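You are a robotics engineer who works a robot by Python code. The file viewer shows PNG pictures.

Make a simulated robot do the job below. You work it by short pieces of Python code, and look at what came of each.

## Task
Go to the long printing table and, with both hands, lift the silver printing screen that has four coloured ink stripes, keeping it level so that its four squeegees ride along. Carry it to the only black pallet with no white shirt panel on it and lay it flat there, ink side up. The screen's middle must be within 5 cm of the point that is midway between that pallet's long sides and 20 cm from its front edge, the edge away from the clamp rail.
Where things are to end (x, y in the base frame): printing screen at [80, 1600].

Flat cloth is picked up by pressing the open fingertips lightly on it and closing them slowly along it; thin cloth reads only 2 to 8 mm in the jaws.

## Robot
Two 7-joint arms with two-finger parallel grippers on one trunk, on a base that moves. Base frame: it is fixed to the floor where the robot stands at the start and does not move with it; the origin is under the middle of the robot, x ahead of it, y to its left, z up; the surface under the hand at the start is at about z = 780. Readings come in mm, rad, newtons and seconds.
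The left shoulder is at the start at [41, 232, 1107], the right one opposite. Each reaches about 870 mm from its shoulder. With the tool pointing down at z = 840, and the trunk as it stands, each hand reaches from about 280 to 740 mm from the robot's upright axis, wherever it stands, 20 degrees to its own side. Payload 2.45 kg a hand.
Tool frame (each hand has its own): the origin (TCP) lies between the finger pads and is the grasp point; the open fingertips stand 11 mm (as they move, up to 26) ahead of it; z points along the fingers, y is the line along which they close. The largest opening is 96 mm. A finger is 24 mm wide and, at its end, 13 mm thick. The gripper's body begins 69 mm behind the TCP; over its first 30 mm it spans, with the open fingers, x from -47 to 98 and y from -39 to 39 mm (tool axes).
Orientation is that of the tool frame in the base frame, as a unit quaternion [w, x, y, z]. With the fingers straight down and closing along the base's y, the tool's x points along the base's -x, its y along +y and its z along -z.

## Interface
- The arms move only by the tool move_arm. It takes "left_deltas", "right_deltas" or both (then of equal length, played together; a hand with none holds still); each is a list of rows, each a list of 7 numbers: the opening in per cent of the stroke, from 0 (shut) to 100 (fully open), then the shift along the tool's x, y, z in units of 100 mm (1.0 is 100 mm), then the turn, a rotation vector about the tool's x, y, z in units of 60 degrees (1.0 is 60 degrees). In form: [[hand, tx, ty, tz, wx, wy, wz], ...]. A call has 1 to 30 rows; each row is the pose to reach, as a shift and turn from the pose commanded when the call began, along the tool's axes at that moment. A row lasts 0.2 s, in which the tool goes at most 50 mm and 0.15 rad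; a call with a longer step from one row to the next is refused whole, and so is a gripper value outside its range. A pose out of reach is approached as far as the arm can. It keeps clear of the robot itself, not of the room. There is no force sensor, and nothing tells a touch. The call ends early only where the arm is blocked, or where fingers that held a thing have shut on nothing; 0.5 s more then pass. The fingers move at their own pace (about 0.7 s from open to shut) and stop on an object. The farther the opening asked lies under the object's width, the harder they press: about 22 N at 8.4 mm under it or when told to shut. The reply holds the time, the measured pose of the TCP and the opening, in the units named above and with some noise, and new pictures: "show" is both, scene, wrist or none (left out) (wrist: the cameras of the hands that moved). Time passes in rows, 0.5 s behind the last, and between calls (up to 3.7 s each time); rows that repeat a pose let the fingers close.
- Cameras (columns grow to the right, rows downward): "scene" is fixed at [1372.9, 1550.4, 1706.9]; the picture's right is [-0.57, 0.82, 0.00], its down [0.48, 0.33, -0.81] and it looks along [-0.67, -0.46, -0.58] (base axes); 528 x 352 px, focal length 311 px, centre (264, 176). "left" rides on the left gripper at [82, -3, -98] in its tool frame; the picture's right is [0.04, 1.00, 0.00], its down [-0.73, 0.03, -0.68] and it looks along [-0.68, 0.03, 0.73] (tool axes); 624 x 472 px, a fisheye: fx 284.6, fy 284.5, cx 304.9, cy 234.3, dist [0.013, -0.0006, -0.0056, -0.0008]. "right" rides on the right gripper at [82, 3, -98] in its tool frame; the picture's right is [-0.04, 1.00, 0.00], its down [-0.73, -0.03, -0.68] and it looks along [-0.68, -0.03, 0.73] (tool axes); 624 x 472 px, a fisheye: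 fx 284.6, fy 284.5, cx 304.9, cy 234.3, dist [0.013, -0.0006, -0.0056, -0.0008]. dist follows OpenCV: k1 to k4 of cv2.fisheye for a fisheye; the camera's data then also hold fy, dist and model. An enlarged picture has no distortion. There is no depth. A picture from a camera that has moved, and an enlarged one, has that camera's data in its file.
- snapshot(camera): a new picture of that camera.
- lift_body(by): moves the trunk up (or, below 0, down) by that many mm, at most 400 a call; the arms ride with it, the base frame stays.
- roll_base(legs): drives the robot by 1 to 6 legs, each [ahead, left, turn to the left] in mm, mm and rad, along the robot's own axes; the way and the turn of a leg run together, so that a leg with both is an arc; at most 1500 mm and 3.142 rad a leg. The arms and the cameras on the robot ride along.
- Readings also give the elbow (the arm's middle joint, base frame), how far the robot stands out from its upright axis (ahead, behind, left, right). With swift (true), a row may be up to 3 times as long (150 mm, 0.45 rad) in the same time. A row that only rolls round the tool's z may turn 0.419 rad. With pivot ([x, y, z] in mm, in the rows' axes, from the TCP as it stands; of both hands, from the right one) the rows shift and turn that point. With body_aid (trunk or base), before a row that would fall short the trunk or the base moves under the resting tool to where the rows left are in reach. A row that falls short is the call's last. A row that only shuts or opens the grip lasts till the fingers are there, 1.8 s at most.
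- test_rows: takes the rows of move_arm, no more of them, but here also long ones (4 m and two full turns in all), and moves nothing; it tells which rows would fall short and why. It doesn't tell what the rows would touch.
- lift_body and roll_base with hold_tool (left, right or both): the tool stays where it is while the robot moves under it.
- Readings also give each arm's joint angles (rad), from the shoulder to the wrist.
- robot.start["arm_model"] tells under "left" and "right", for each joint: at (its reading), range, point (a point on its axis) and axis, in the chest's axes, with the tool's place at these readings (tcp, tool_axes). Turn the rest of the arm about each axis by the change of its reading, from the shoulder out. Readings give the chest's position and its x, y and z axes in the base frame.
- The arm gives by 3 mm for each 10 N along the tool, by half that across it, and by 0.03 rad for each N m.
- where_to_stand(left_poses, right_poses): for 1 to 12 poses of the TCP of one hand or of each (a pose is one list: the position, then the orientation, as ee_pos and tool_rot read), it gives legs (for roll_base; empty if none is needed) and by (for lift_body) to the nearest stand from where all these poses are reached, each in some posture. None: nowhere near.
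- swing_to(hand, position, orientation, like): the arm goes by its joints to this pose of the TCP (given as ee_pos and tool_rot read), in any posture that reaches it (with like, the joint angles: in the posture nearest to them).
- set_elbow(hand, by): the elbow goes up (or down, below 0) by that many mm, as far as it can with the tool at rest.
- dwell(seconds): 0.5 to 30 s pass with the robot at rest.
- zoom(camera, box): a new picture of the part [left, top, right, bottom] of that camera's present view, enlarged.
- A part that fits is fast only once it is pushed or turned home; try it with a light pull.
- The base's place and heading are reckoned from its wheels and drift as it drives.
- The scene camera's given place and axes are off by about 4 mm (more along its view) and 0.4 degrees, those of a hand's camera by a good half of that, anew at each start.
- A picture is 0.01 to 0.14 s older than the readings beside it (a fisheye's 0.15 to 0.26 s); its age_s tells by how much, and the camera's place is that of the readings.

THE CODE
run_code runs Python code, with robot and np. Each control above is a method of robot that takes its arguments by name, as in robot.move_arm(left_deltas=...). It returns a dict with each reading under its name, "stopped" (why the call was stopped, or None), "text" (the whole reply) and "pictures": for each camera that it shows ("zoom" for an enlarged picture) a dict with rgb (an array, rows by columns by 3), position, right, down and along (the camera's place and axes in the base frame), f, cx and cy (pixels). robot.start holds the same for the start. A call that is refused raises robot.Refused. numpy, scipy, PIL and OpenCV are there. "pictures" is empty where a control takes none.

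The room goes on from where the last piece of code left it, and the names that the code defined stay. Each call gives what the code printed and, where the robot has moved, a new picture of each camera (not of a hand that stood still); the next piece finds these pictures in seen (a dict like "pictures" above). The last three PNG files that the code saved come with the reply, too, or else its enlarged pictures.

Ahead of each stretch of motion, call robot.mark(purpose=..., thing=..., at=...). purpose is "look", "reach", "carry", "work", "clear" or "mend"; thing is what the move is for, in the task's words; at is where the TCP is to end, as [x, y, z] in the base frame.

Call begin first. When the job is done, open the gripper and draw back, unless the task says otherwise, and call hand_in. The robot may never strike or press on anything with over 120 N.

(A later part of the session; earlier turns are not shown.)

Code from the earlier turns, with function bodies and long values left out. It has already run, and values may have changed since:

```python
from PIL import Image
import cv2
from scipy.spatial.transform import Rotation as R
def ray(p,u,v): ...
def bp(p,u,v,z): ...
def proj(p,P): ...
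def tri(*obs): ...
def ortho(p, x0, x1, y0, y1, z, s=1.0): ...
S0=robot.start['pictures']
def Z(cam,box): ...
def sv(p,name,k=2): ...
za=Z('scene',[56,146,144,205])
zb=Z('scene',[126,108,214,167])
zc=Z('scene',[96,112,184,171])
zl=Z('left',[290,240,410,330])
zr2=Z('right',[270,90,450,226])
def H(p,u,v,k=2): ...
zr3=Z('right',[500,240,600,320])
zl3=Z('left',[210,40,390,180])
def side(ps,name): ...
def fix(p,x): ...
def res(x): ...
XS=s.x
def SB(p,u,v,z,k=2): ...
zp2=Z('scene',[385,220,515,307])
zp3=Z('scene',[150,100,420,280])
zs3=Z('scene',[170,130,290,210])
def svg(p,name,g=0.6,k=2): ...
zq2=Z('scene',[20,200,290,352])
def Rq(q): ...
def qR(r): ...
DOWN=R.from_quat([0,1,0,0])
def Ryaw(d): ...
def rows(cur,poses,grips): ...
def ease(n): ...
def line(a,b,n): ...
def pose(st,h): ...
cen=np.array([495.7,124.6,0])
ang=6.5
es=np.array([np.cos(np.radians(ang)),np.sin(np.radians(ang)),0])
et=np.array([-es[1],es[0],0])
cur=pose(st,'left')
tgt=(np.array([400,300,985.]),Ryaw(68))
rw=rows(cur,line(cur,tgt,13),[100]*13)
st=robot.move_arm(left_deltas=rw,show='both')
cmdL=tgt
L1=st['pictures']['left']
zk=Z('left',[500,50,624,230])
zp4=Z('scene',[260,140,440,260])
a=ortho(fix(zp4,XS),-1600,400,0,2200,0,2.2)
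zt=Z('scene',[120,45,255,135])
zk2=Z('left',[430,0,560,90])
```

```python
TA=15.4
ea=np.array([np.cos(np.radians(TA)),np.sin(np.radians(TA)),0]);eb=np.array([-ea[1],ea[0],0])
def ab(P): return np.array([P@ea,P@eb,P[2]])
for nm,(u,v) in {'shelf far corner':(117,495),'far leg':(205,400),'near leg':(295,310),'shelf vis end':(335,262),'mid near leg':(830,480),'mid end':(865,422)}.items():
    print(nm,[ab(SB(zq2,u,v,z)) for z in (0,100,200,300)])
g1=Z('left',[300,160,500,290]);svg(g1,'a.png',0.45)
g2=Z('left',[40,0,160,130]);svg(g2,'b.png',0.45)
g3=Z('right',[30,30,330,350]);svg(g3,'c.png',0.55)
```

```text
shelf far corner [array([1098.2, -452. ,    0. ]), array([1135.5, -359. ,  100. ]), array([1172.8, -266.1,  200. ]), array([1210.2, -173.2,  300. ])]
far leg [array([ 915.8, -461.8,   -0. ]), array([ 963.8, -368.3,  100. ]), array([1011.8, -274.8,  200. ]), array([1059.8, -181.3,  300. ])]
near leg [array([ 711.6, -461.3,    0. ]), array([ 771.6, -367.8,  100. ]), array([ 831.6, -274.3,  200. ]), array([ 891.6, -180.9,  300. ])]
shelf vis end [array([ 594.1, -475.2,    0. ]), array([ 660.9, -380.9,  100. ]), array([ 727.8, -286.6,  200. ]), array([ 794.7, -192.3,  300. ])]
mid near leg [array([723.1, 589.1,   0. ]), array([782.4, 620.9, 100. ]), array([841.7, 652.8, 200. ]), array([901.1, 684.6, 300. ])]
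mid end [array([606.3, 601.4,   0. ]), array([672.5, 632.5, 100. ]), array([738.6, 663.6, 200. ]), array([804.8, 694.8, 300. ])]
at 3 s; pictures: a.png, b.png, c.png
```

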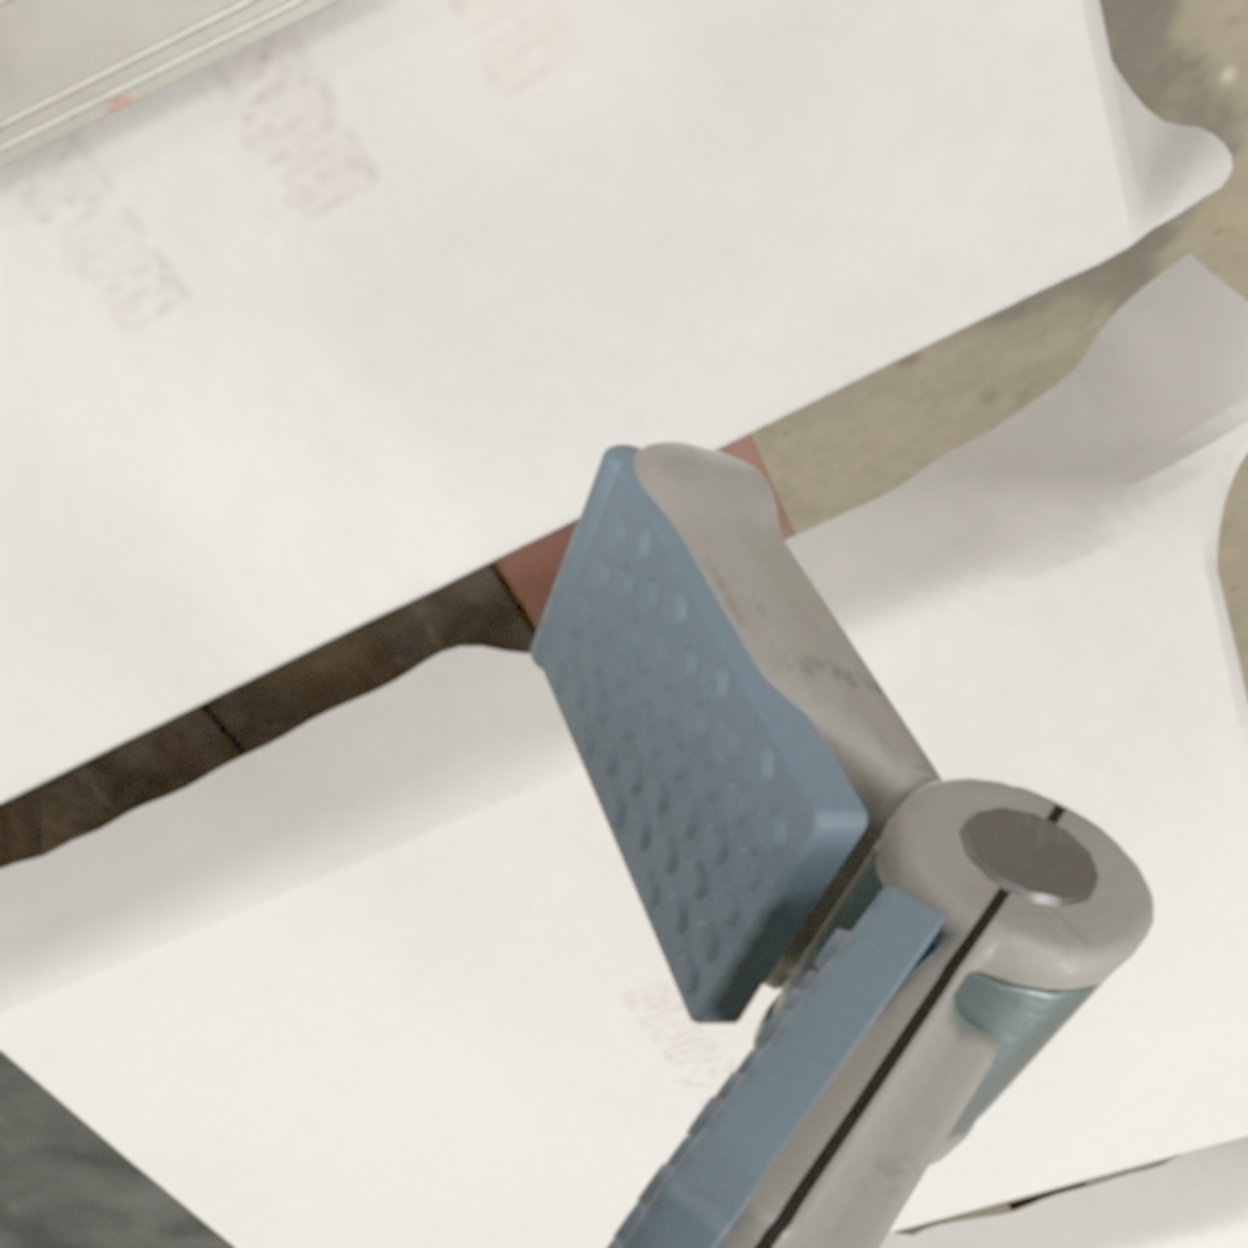

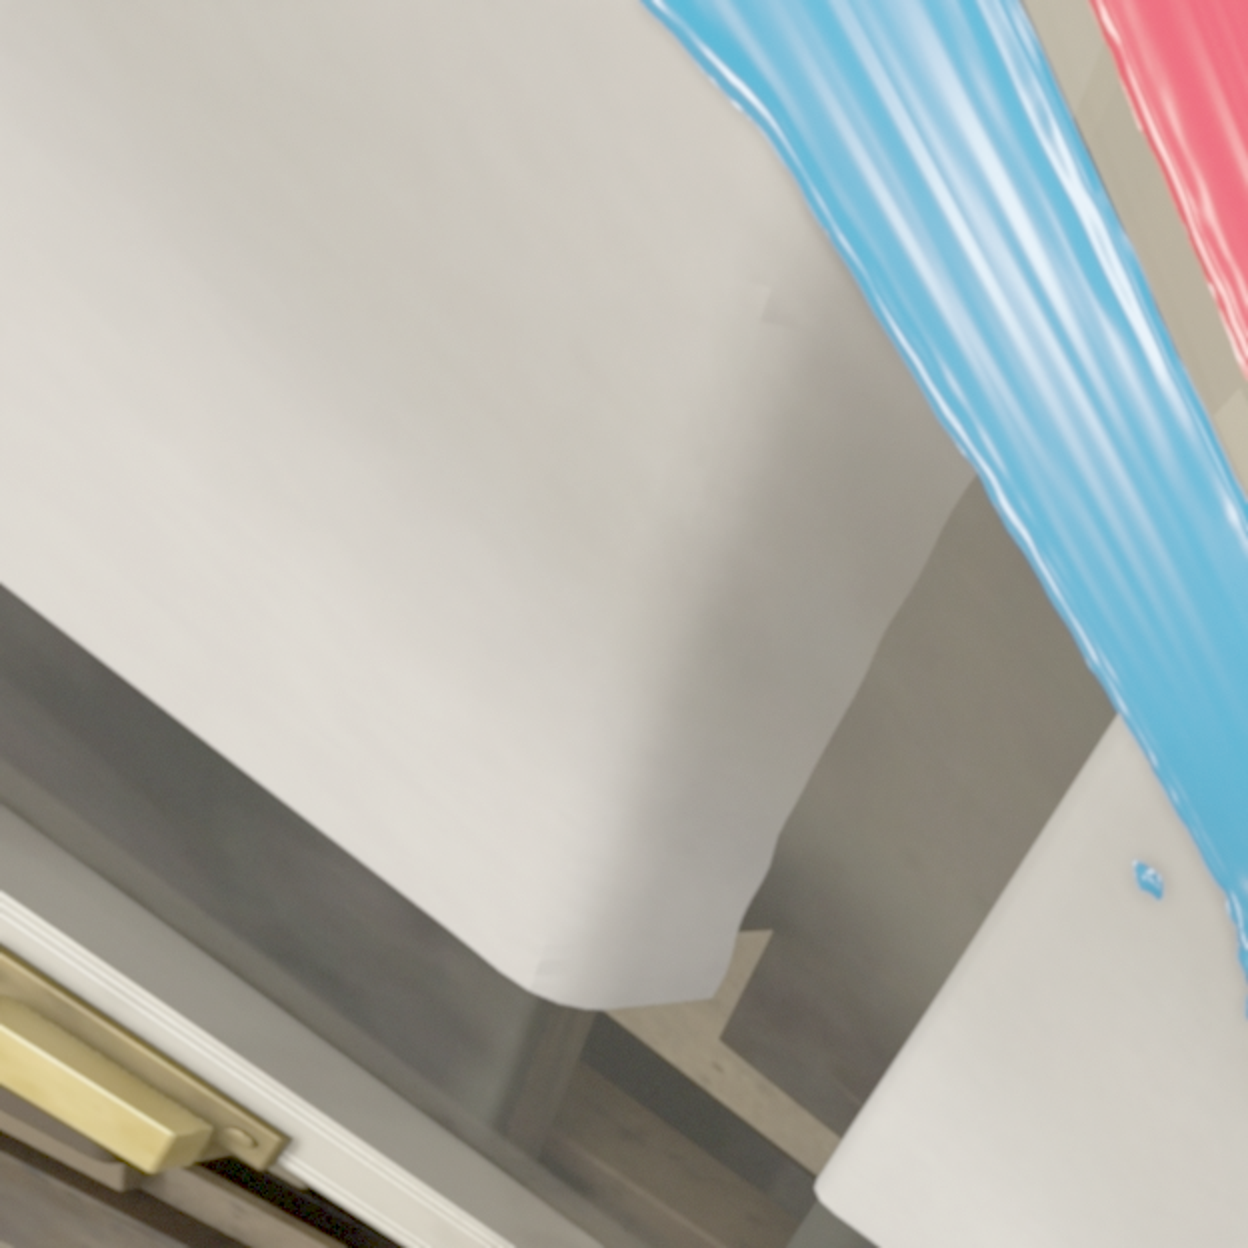

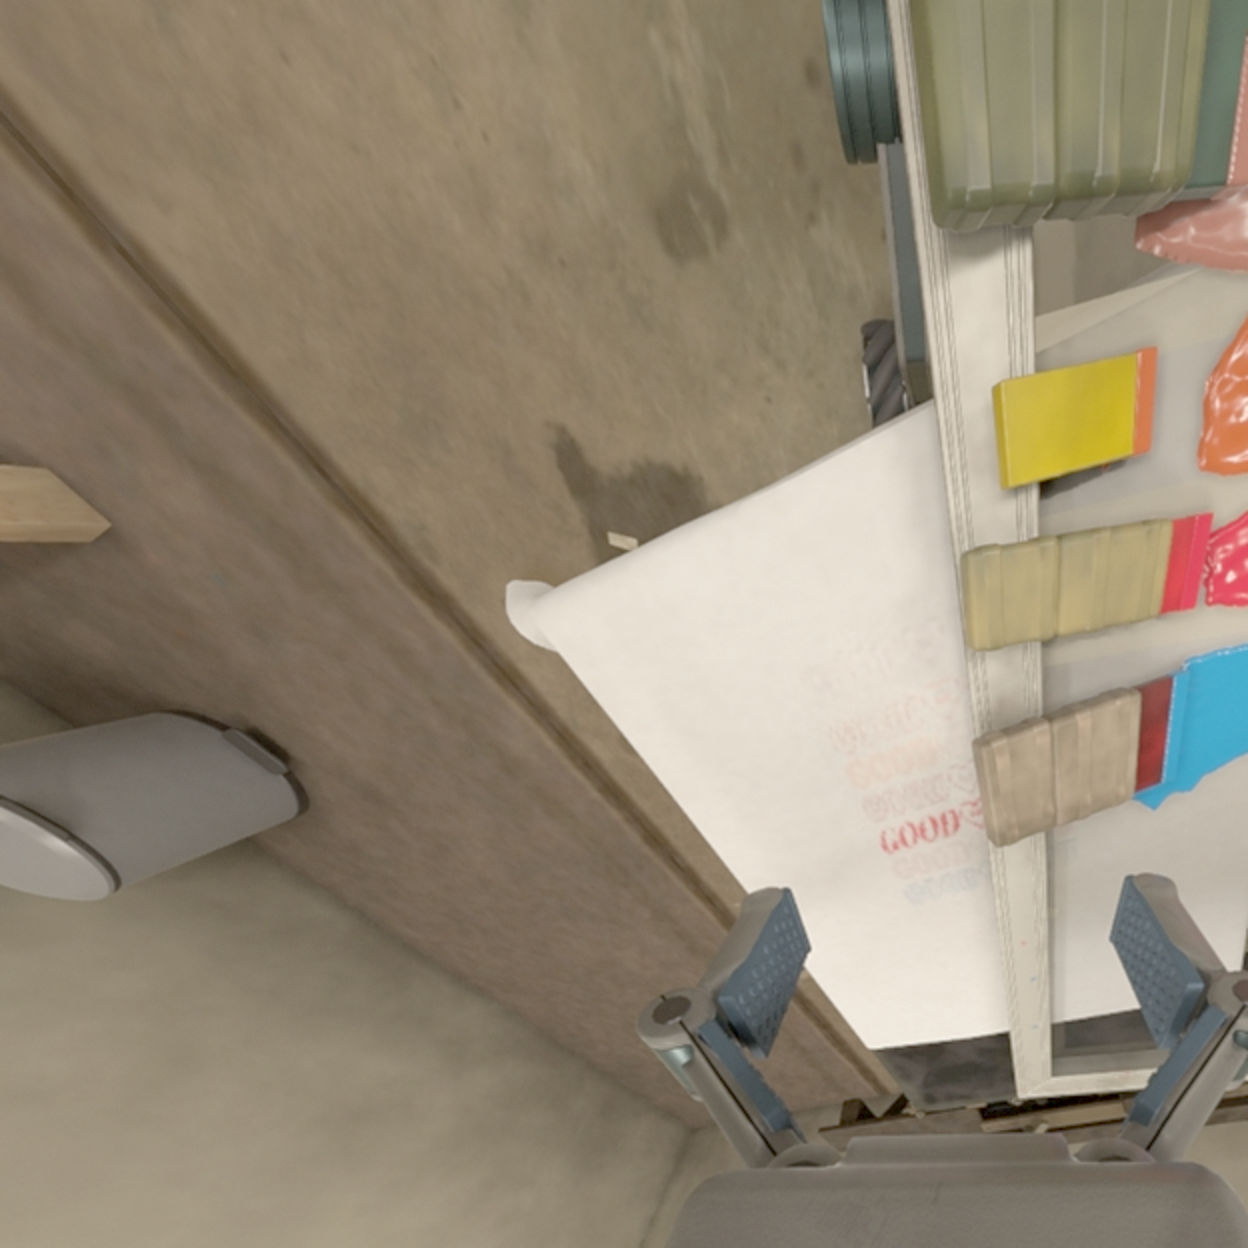

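```python
zs_=(0,100,150,200,250,300)
for nm,(u,v) in {'front':(752,437),'front2':(795,533),'redseam':(493,565),'seam2':(205,708)}.items():
    print('L',nm,[ab(bp(*H(g1,u,v),z))[:2] for z in zs_])
for nm,(p,u,v) in {'seamA':(zq2,320,292),'seamB':(zq2,630,385),'red hi':(zp2,130,412),'red lo':(zp2,130,438),'red end':(zp2,219,440),'red3':(zp3,360,515),'red3lo':(zp3,360,528)}.items():
    print('S',nm,[ab(SB(p,u,v,z))[:2] for z in zs_])
print('wheel',[bp(*H(g3,u,v),z) for u,v in[(875,322),(885,420),(865,370)] for z in (50,100)])
print('base front seen from scene',[SB(zs3,162,645,z) for z in (50,100,150,200)])
a=S0['left']['rgb'][0:260,460:580];a=(255*(a/255.)**0.45).astype(np.uint8)
Image.fromarray(a).resize((480,1040),Image.BICUBIC).save('a.png')
g4=Z('scene',[390,255,478,314]);svg(g4,'b.png',0.5)
g5=Z('right',[440,90,540,250]);svg(g5,'c.png',0.5)
```

```text
L front [array([ 310.5, 1058.4]), array([320.5, 971.3]), array([325.5, 927.7]), array([330.5, 884.2]), array([335.5, 840.6]), array([340.5, 797. ])]
L front2 [array([ 309. , 1186.4]), array([ 319.2, 1087.5]), array([ 324.2, 1038. ]), array([329.3, 988.5]), array([334.4, 939.1]), array([339.4, 889.6])]
L redseam [array([ 551.4, 1063.1]), array([539.2, 975.5]), array([533. , 931.7]), array([526.9, 888. ]), array([520.8, 844.2]), array([514.6, 800.4])]
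L seam2 [array([ 866.9, 1070. ]), array([825.5, 981.8]), array([804.8, 937.7]), array([784.1, 893.6]), array([763.4, 849.5]), array([742.7, 805.4])]
S seamA [array([ 662.9, -449. ]), array([ 725.8, -356.2]), array([ 757.2, -309.9]), array([ 788.6, -263.5]), array([ 820. , -217.1]), array([ 851.5, -170.7])]
S seamB [array([664. , 196.6]), array([726.8, 251.5]), array([758.2, 278.9]), array([789.6, 306.4]), array([821. , 333.8]), array([852.4, 361.2])]
S red hi [array([ 207.1, 1577. ]), array([ 296.7, 1550.9]), array([ 341.5, 1537.9]), array([ 386.3, 1524.9]), array([ 431.1, 1511.8]), array([ 475.9, 1498.8])]
S red lo [array([ 234. , 1576.4]), array([ 322. , 1550.4]), array([ 366. , 1537.4]), array([ 410. , 1524.3]), array([ 454.1, 1511.3]), array([ 498.1, 1498.3])]
S red end [array([ 213.3, 1644.7]), array([ 302.5, 1614.6]), array([ 347.1, 1599.6]), array([ 391.7, 1584.5]), array([ 436.4, 1569.5]), array([ 481. , 1554.5])]
S red3 [array([207.6, 448.7]), array([297.1, 488.8]), array([341.9, 508.9]), array([386.7, 528.9]), array([431.5, 549. ]), array([476.2, 569. ])]
S red3lo [array([239.3, 461.4]), array([327. , 500.7]), array([370.8, 520.4]), array([414.7, 540.1]), array([458.5, 559.8]), array([502.4, 579.4])]
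wheel [array([ 173.4, -203.5,   50. ]), array([ 184.4, -198.7,  100. ]), array([ 257.7, -202.4,   50. ]), array([ 264.5, -197.6,  100. ]), array([ 211.9, -223.7,   50. ]), array([ 220.9, -217.9,  100. ])]
base front seen from scene [array([108.3, -37.3,  50. ]), array([146.4,  10.7, 100. ]), array([184.6,  58.7, 150. ]), array([222.8, 106.8, 200. ])]
at 3 s; pictures: a.png, b.png, c.png
```

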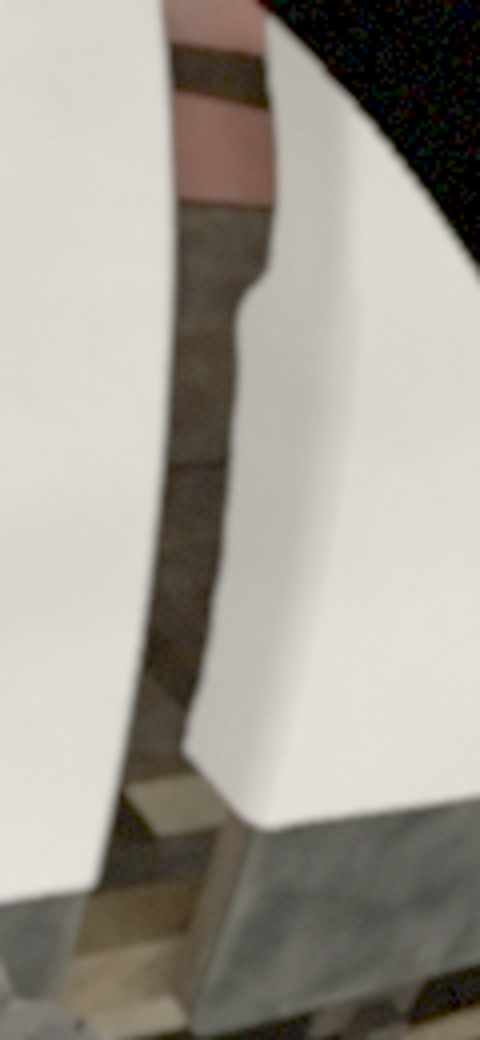

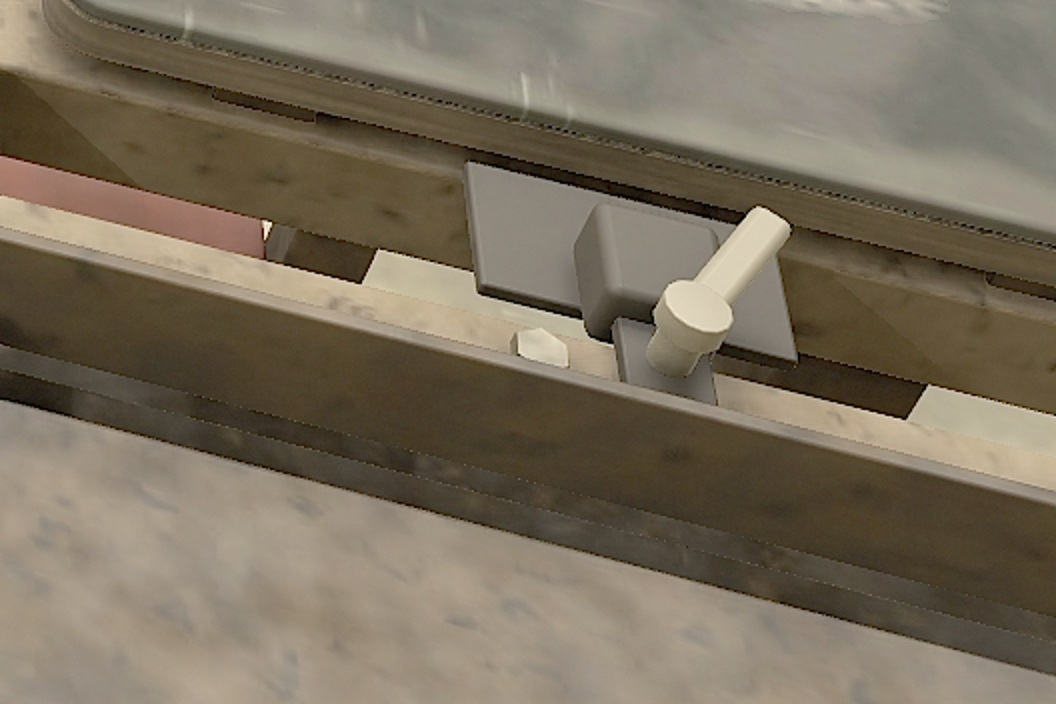

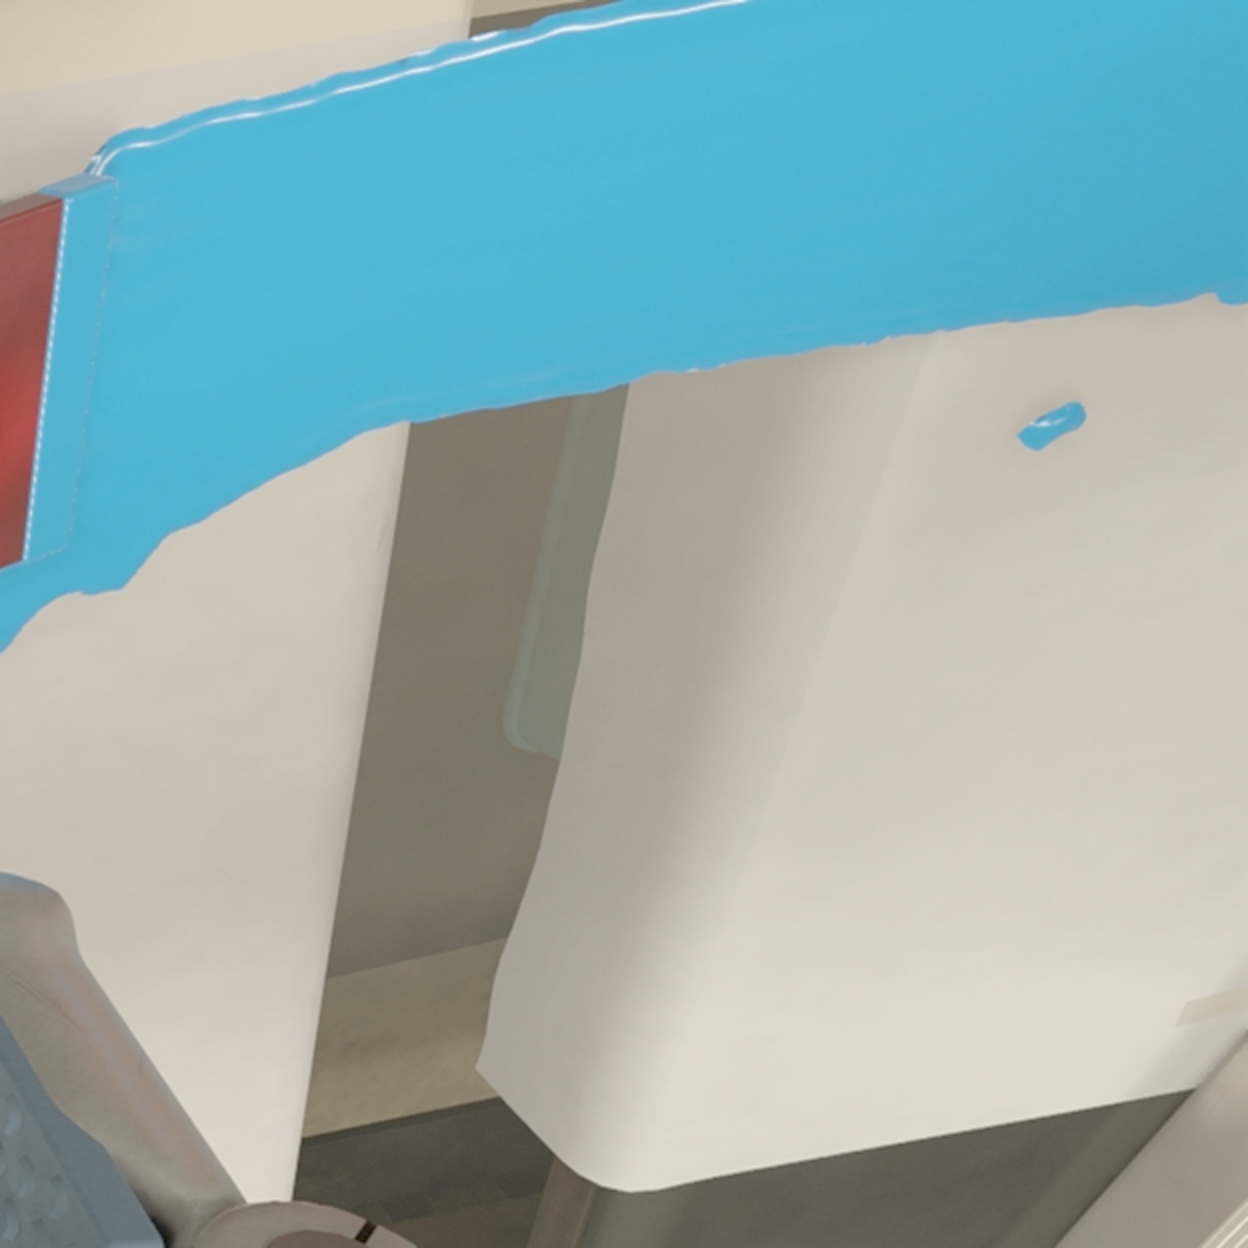

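```python
def mir(p):
    q=dict(p)
    for k in('position','right','down','along'): q[k]=np.array(p[k])*[1,-1,1]
    return q
print('hub',tri((fix(zs3,XS),290/2,475/2),H(mir(g3),860,70)),'knee',tri((fix(zs3,XS),176/2,635/2),H(mir(g3),915,360)))
gL=cen-70*es+200*et; gR=cen+33*es-201*et
print(gL,gR)
tL=(gL+[0,0,855],Ryaw(ang)); tR=(gR+[0,0,865],Ryaw(ang))
cmdR=pose(robot.start,'right')
n=13
g=[100-30*s for s in ease(n)]
rl=rows(cmdL,line(cmdL,tL,n),g); rr=rows(cmdR,line(cmdR,tR,n),g)
t=robot.test_rows(left_deltas=rl,right_deltas=rr)['text'];print(t)
if 'every row is in reach' in t:
    robot.mark(purpose='reach',thing='printing screen',at=(gL+[0,0,811]).tolist())
    st=robot.move_arm(left_deltas=rl,right_deltas=rr,show='both');print(st['text'])
    cmdL,cmdR=tL,tR
```

```text
hub (array([117.9, 171.1, 337.9]), [4.255750717561332, 4.255750717561292]) knee (array([240.2, 145.7, 240.7]), [1.9595102182214987, 1.9595102182214648])
[403.5 315.4   0. ] [551.2 -71.4   0. ]
every row is in reach
t: 6.9
left_ee_pos: [404.2, 316.3, 856.5]
left_tool_rot: [-0.001, -0.059, 0.998, 0.002]
left_finger_gap: 67.8
left_joint angles: [1.382, 1.225, -1.367, 2.147, 1.449, -1.569, 1.03]
left_elbow: [180.2, 545.2, 1068.6]
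right_ee_pos: [550.0, -73.8, 867.7]
right_tool_rot: [-0.002, -0.057, 0.998, 0.0]
right_finger_gap: 67.7
right_joint angles: [1.48, 0.391, -1.374, 1.477, -1.756, 1.674, -2.197]
right_elbow: [364.2, -336.9, 1050.5]
left joints allow a turn about the tool's z of: [4.014, -1.92]
right joints allow a turn about the tool's z of: [5.236, -0.698]
trunk travel left (down, up): [-275.0, 291.0]
robot x, y, heading: [1.1, 0.4, 0.003]
stands out: [601.0, 276.0, 618.0, 407.0]
chest position: [25.2, 0.7, 1106.6]
chest axes: [[0.9947, -0.0001, -0.103], [0.0, 1.0, -0.0016], [0.103, 0.0016, 0.9947]]
at 7 s; pictures: scene, right, left
```

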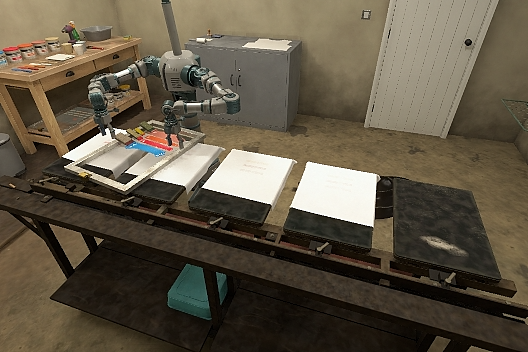

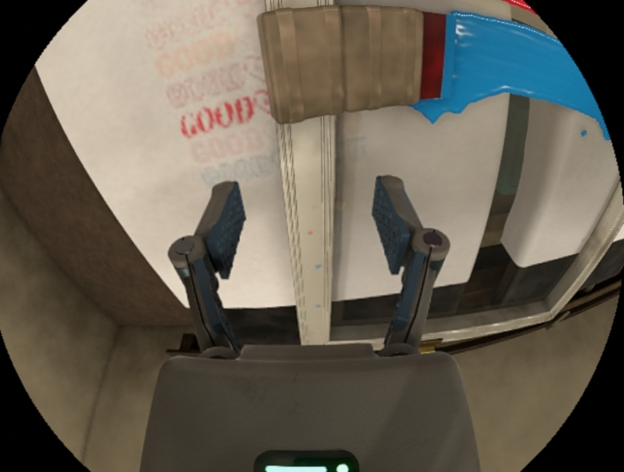

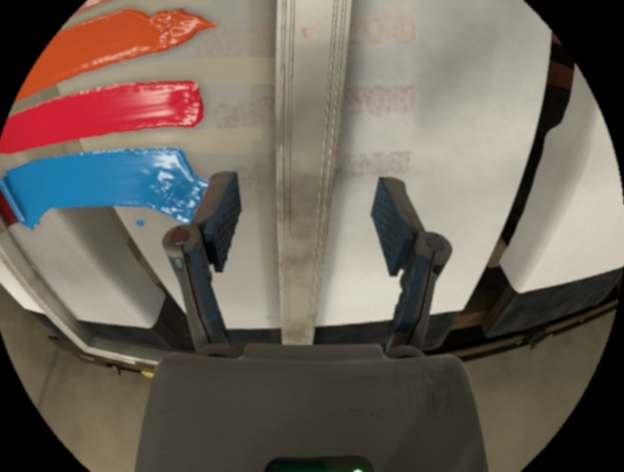

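```python
pl=Z('left',[200,60,420,280]);pr=Z('right',[200,60,420,280])
def annot(p,h,name):
    im=cv2.resize(p['rgb'],None,fx=2,fy=2,interpolation=cv2.INTER_CUBIC)
    P,r=pose(st,h)
    for dy in(-18,0,18):
        for dx in(-60,-30,0,30,60,120):
            Q=P+r.apply([-dx,dy,0]);Q[2]=804.5
            u,v=proj(p,Q)[0]*2;cv2.circle(im,(int(u),int(v)),4,(0,255,0) if dx else (255,0,255),-1)
    Image.fromarray(im).save(name)
annot(pl,'left','a.png');annot(pr,'right','b.png')
```

```text
at 7 s; pictures: a.png, b.png
```

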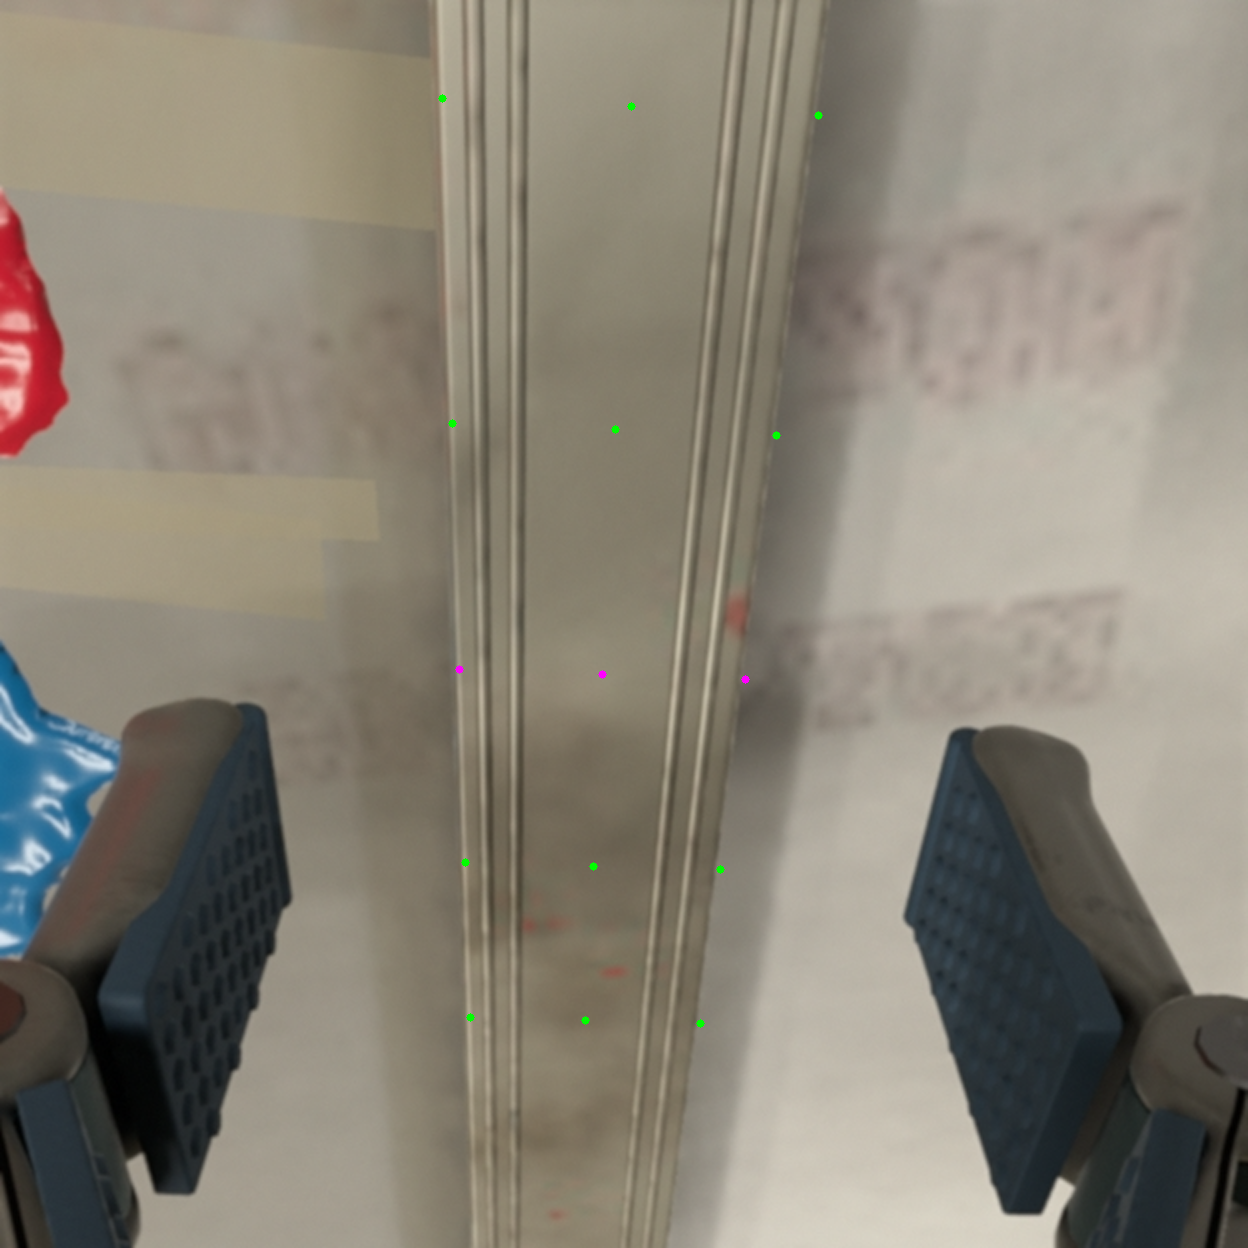

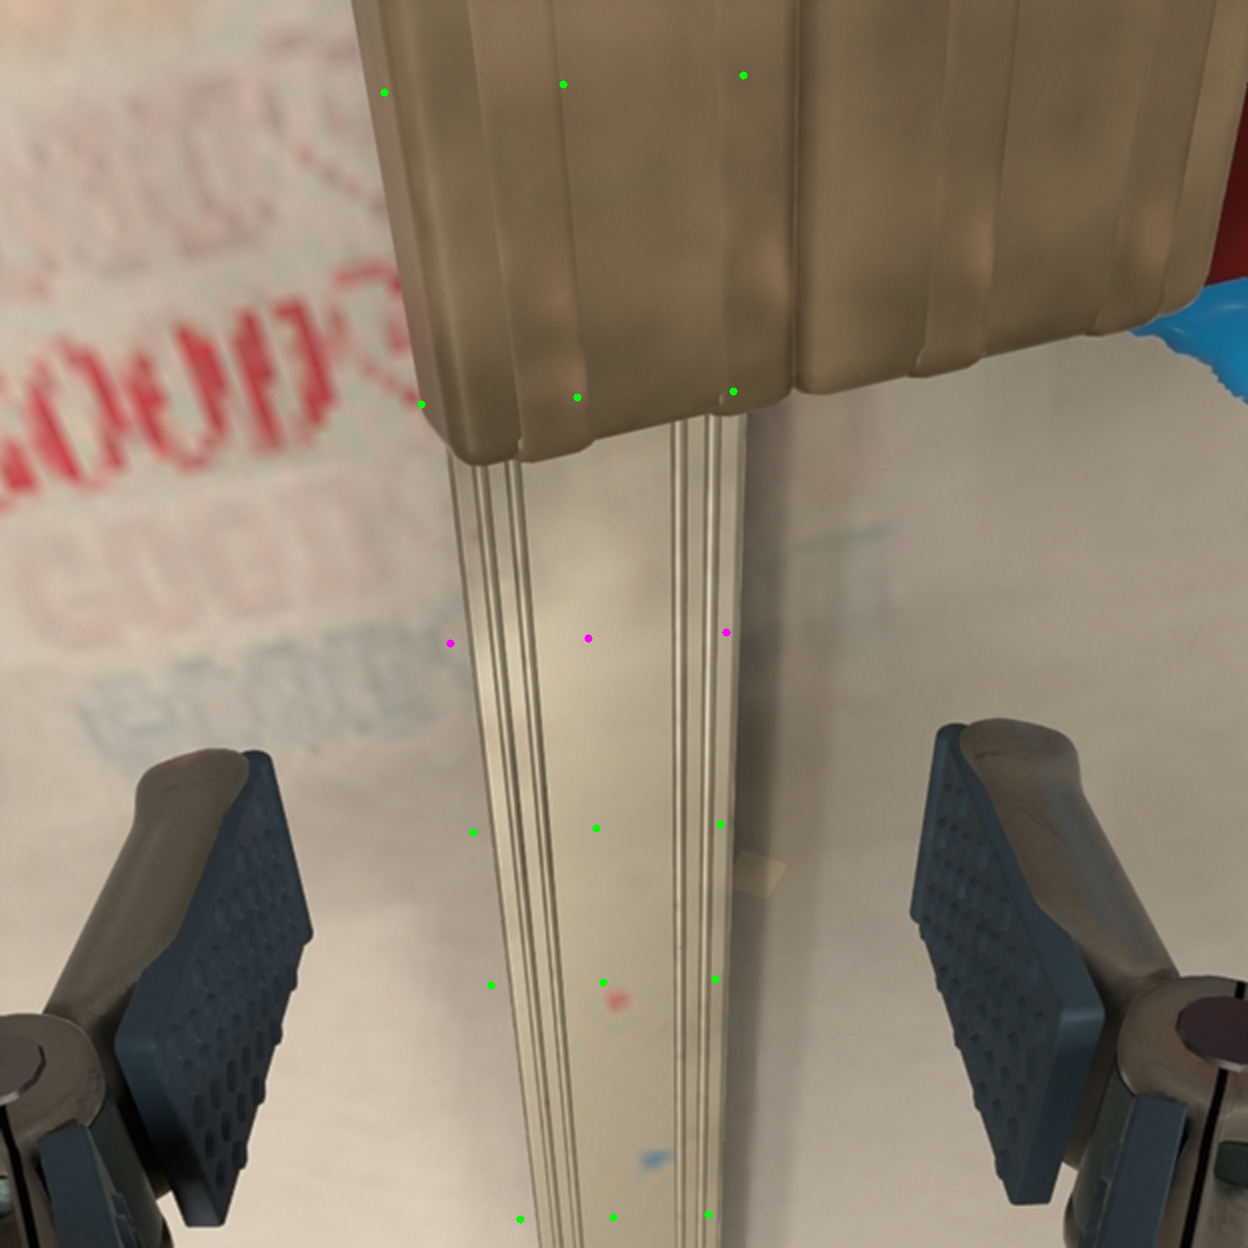

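```python
print('red',tri(H(pr,617,1000),H(zr2,490,1123)),'tape',tri(H(pr,787,865),H(zr2,623,995)))
print('sq corner',tri(H(pr,520,442),H(zr2,430,748)))
print('left red',tri(H(pl,613,972),(zl3,1144-624,436)),'tape',tri(H(pl,377,540),(zl3,1049-624,262)))
sn=robot.snapshot(camera='right');print(sn['text'], pr['position'], st['pictures']['right']['position'])
for p,h,pts in[(pl,'left',[((266,712),-1),((291,900),-1),((952,735),1),((905,917),1)]),(pr,'right',[((270,757),-1),((313,935),-1),((938,732),1),((910,914),1)])]:
    P,r=pose(st,h)
    for (u,v),sg in pts:
        o,d=ray(*H(p,u,v));o=r.inv().apply(o-P);d=r.inv().apply(d)
        print(h,o+d*(sg*33.9-o[1])/d[1])
# screen-frame helper
def hands(c,yaw,z):
    Rz=R.from_euler('z',yaw,degrees=True)
    return [(np.array([c[0],c[1],z])+Rz.apply(o),Ryaw(yaw)) for o in([-70,200,0],[33,-201,0])]
a=hands(cen,ang,810);b=hands([487,120],0,885);c=hands([487,120],0,806)
print(robot.test_rows(left_deltas=rows(cmdL,[a[0],b[0],c[0]],[70]*3),right_deltas=rows(cmdR,[a[1],b[1],c[1]],[70]*3))['text'])
```

```text
red (array([615. , -64.3, 803.1]), [0.34558387445315525, 0.34558387445299965]) tape (array([597.6, -37.1, 786.1]), [0.09475374038760229, 0.09475374038759043])
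sq corner (array([515.9, -82.9, 831.6]), [0.03649855281470132, 0.0364985528145613])
left red (array([447.2, 324. , 810.8]), [0.9056257782522967, 0.905625778252363]) tape (array([398.4, 285.2, 787.2]), [0.7520751993500516, 0.7520751993499696])
taken [468.2 -79.8 965. ] [468.2 -79.8 965. ]
left [ 14.9 -33.9  14.8]
left [ -7.6 -33.9  14. ]
left [14.  33.9 16.6]
left [-9.5 33.9 16.8]
right [  6.4 -33.9  26.2]
right [-18.8 -33.9  26.6]
right [14.2 33.9 13.8]
right [-7.8 33.9 13.5]
every row is in reach
at 7 s; pictures: scene
```

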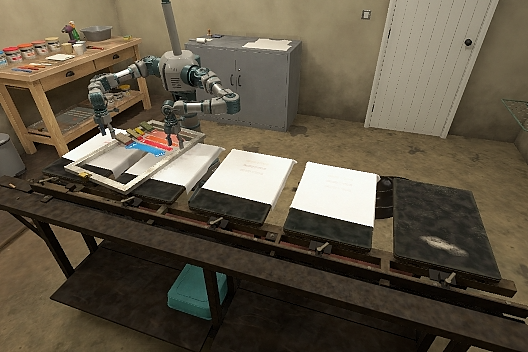

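```python
cL=(pose(st,'left')[0],Ryaw(ang));cR=(pose(st,'right')[0],Ryaw(ang))
tL=(np.array([404.0,316.0,811]),Ryaw(ang));tR=(np.array([551,-71.6,811.]),Ryaw(ang))
n=5
pL=line(cL,tL,n)+[tL];pR=line(cR,tR,n)+[tR]
g=[70,66,62,58,54,0]
robot.mark(purpose='reach',thing='printing screen',at=tL[0].tolist())
st=robot.move_arm(left_deltas=rows(cL,pL,g),right_deltas=rows(cR,pR,g),show='both');print(st['text'])
G0=st
z=Z('scene',[56,100,216,207]);sv(z,'a.png')
```

```text
t: 8.7
left_ee_pos: [401.4, 313.7, 812.6]
left_tool_rot: [-0.002, -0.056, 0.998, 0.001]
left_finger_gap: 36.0
left_joint angles: [1.326, 1.213, -1.443, 2.121, 1.365, -1.471, 1.023]
left_elbow: [183.9, 541.2, 1062.1]
right_ee_pos: [552.2, -72.5, 811.9]
right_tool_rot: [-0.001, -0.058, 0.998, 0.001]
right_finger_gap: 35.7
right_joint angles: [1.403, 0.379, -1.421, 1.431, -1.824, 1.58, -2.224]
right_elbow: [359.4, -329.3, 1024.6]
left joints allow a turn about the tool's z of: [4.014, -1.92]
right joints allow a turn about the tool's z of: [5.411, -0.698]
trunk travel left (down, up): [-275.0, 291.0]
robot x, y, heading: [1.1, 0.4, 0.003]
stands out: [604.0, 276.0, 615.0, 402.0]
chest position: [25.3, 1.4, 1108.2]
chest axes: [[0.9948, -0.0002, -0.1023], [0.0, 1.0, -0.0015], [0.1023, 0.0015, 0.9948]]
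at 9 s; pictures: scene, right, left, a.png
```

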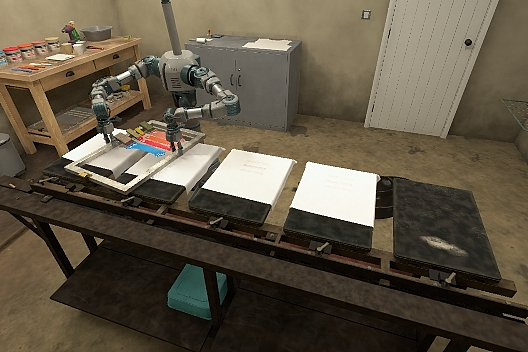

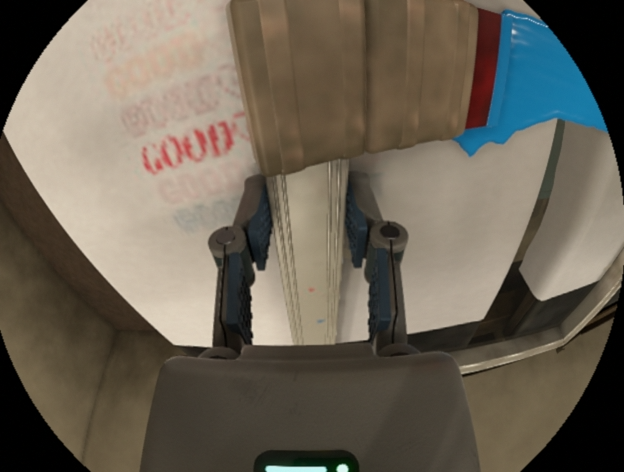

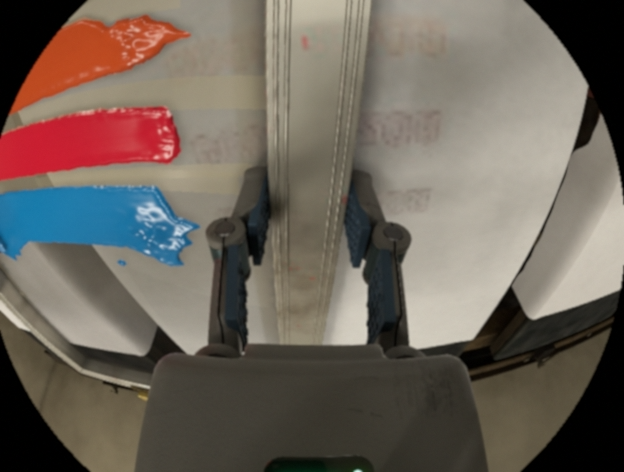

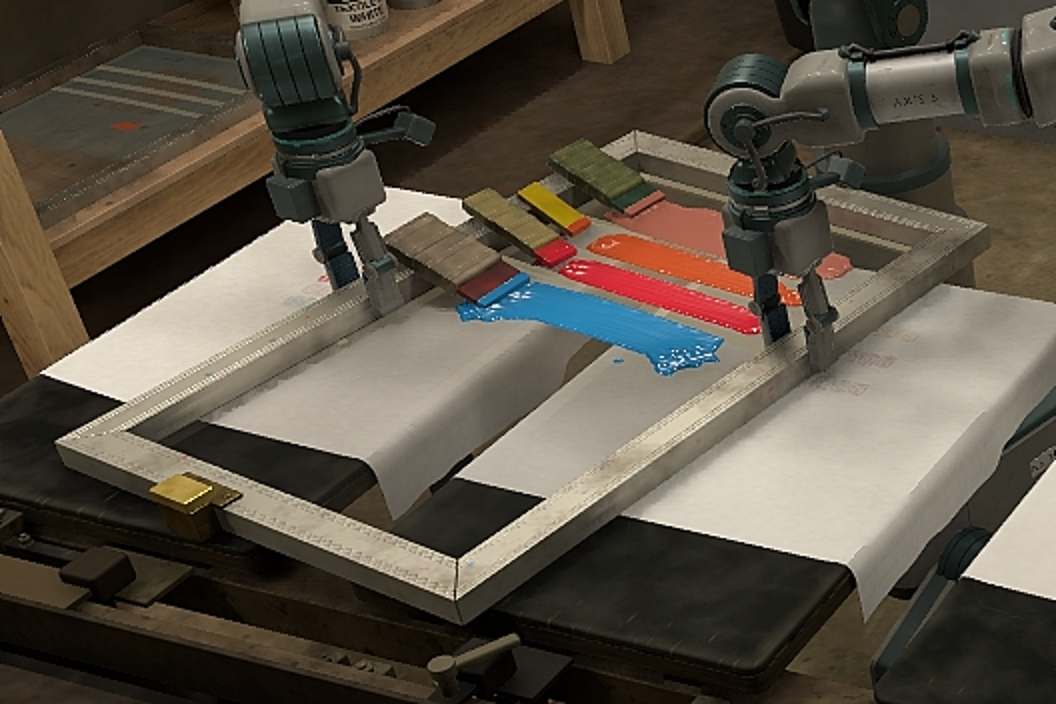

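```python
up=[[0,0,0,-0.85*s,0,0,0] for s in ease(9)]
robot.mark(purpose='carry',thing='printing screen',at=[402,314,897])
st=robot.move_arm(left_deltas=up,right_deltas=up,show='both');print(st['text'])
G1=st
z=Z('scene',[46,90,206,197]);sv(z,'a.png')
```

```text
t: 10.8
left_ee_pos: [401.4, 312.8, 895.1]
left_tool_rot: [0.002, -0.055, 0.998, -0.001]
left_finger_gap: 0.1
left_joint angles: [1.45, 1.229, -1.326, 2.162, 1.525, -1.641, 1.035]
left_elbow: [181.6, 544.2, 1082.6]
right_ee_pos: [552.2, -71.4, 893.7]
right_tool_rot: [-0.001, -0.058, 0.998, 0.0]
right_finger_gap: 0.0
right_joint angles: [1.52, 0.384, -1.36, 1.471, -1.726, 1.703, -2.194]
right_elbow: [367.8, -332.1, 1063.4]
left joints allow a turn about the tool's z of: [4.014, -1.92]
right joints allow a turn about the tool's z of: [5.236, -0.698]
trunk travel left (down, up): [-276.0, 291.0]
robot x, y, heading: [1.1, 0.4, 0.003]
stands out: [603.0, 276.0, 619.0, 405.0]
chest position: [25.2, 1.5, 1108.3]
chest axes: [[0.9948, -0.0001, -0.1022], [0.0, 1.0, -0.0016], [0.1022, 0.0016, 0.9948]]
stopped in row 9 (left hand): the held thing left the tool; the commanded pose is now the measured one
at 11 s; pictures: scene, right, left, a.png
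```

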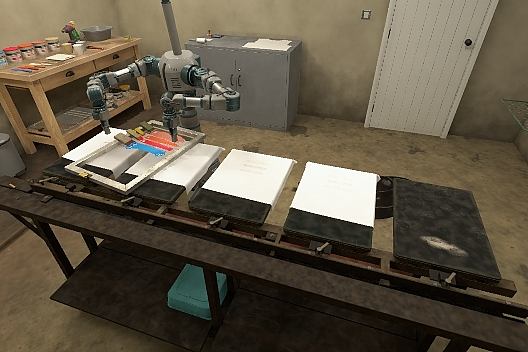

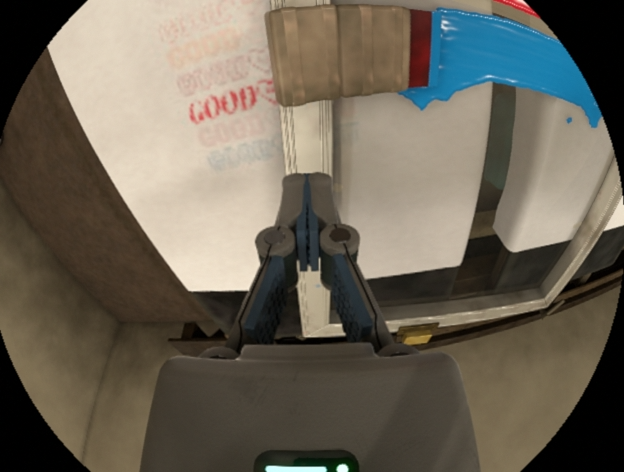

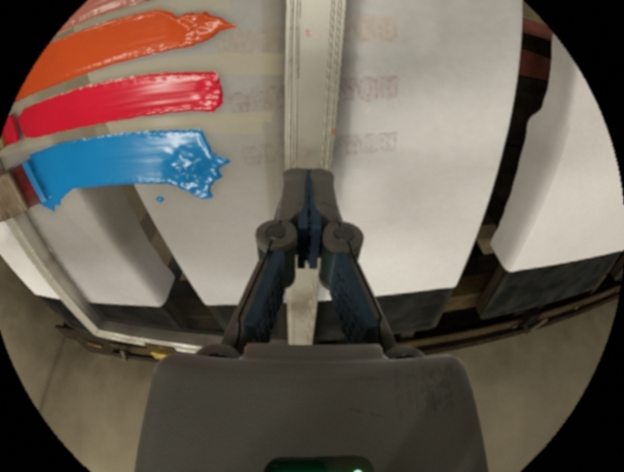

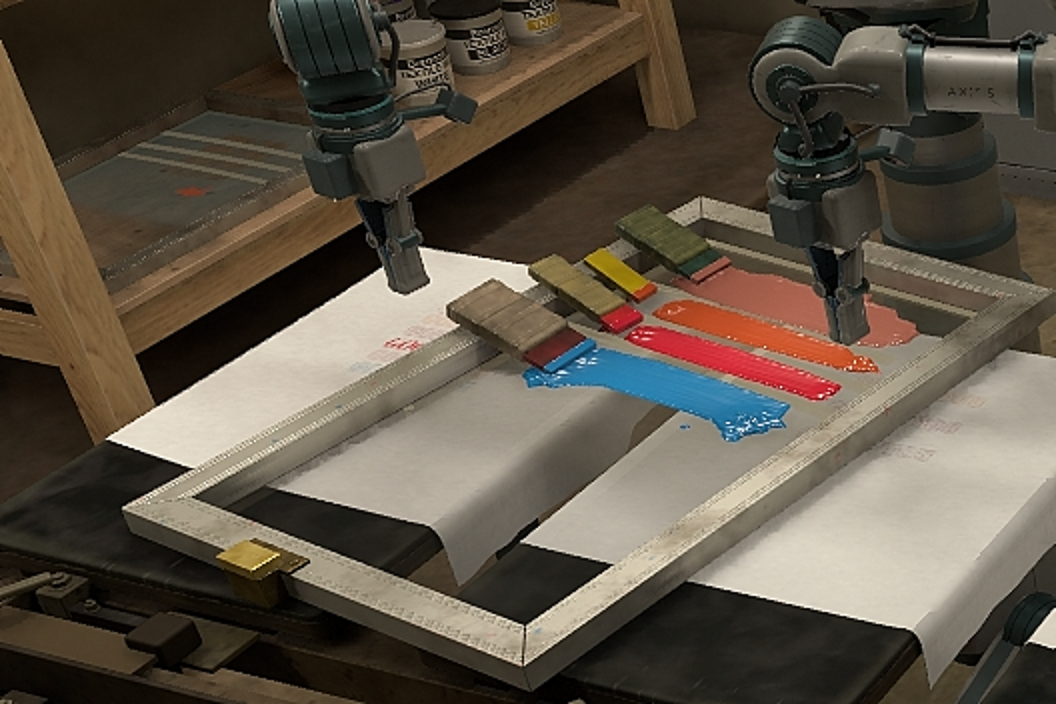

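```python
za2=Z('scene',[56,146,144,205]); zb2=Z('scene',[126,108,214,167]); zc2=Z('scene',[96,112,184,171])
def ana(a,b):
    ga=a['rgb'].mean(2);gb=b['rgb'].mean(2);gb=gb*ga.mean()/gb.mean()
    return np.clip(np.dstack([ga,gb,gb]),0,255).astype(np.uint8)
Image.fromarray(np.vstack([ana(za,za2),ana(zb,zb2)])).resize((1056,1408),Image.BICUBIC).save('a.png')
def crop(p,b,k): 
    a=p['rgb'][b[1]:b[3],b[0]:b[2]];a=(255*(a/255.)**0.65).astype(np.uint8)
    return cv2.resize(a,None,fx=k,fy=k,interpolation=cv2.INTER_CUBIC)
Image.fromarray(np.vstack([crop(G0['pictures'][h],[190,150,430,290],5) for h in('left','right')])).save('b.png')
Image.fromarray(ana(zc,zc2)).resize((1056,704),Image.BICUBIC).save('c.png')
print(G0['pictures']['left']['age_s'],G0['pictures']['right']['age_s'])
```

```text
0.166 0.163
at 11 s; pictures: a.png, b.png, c.png
```

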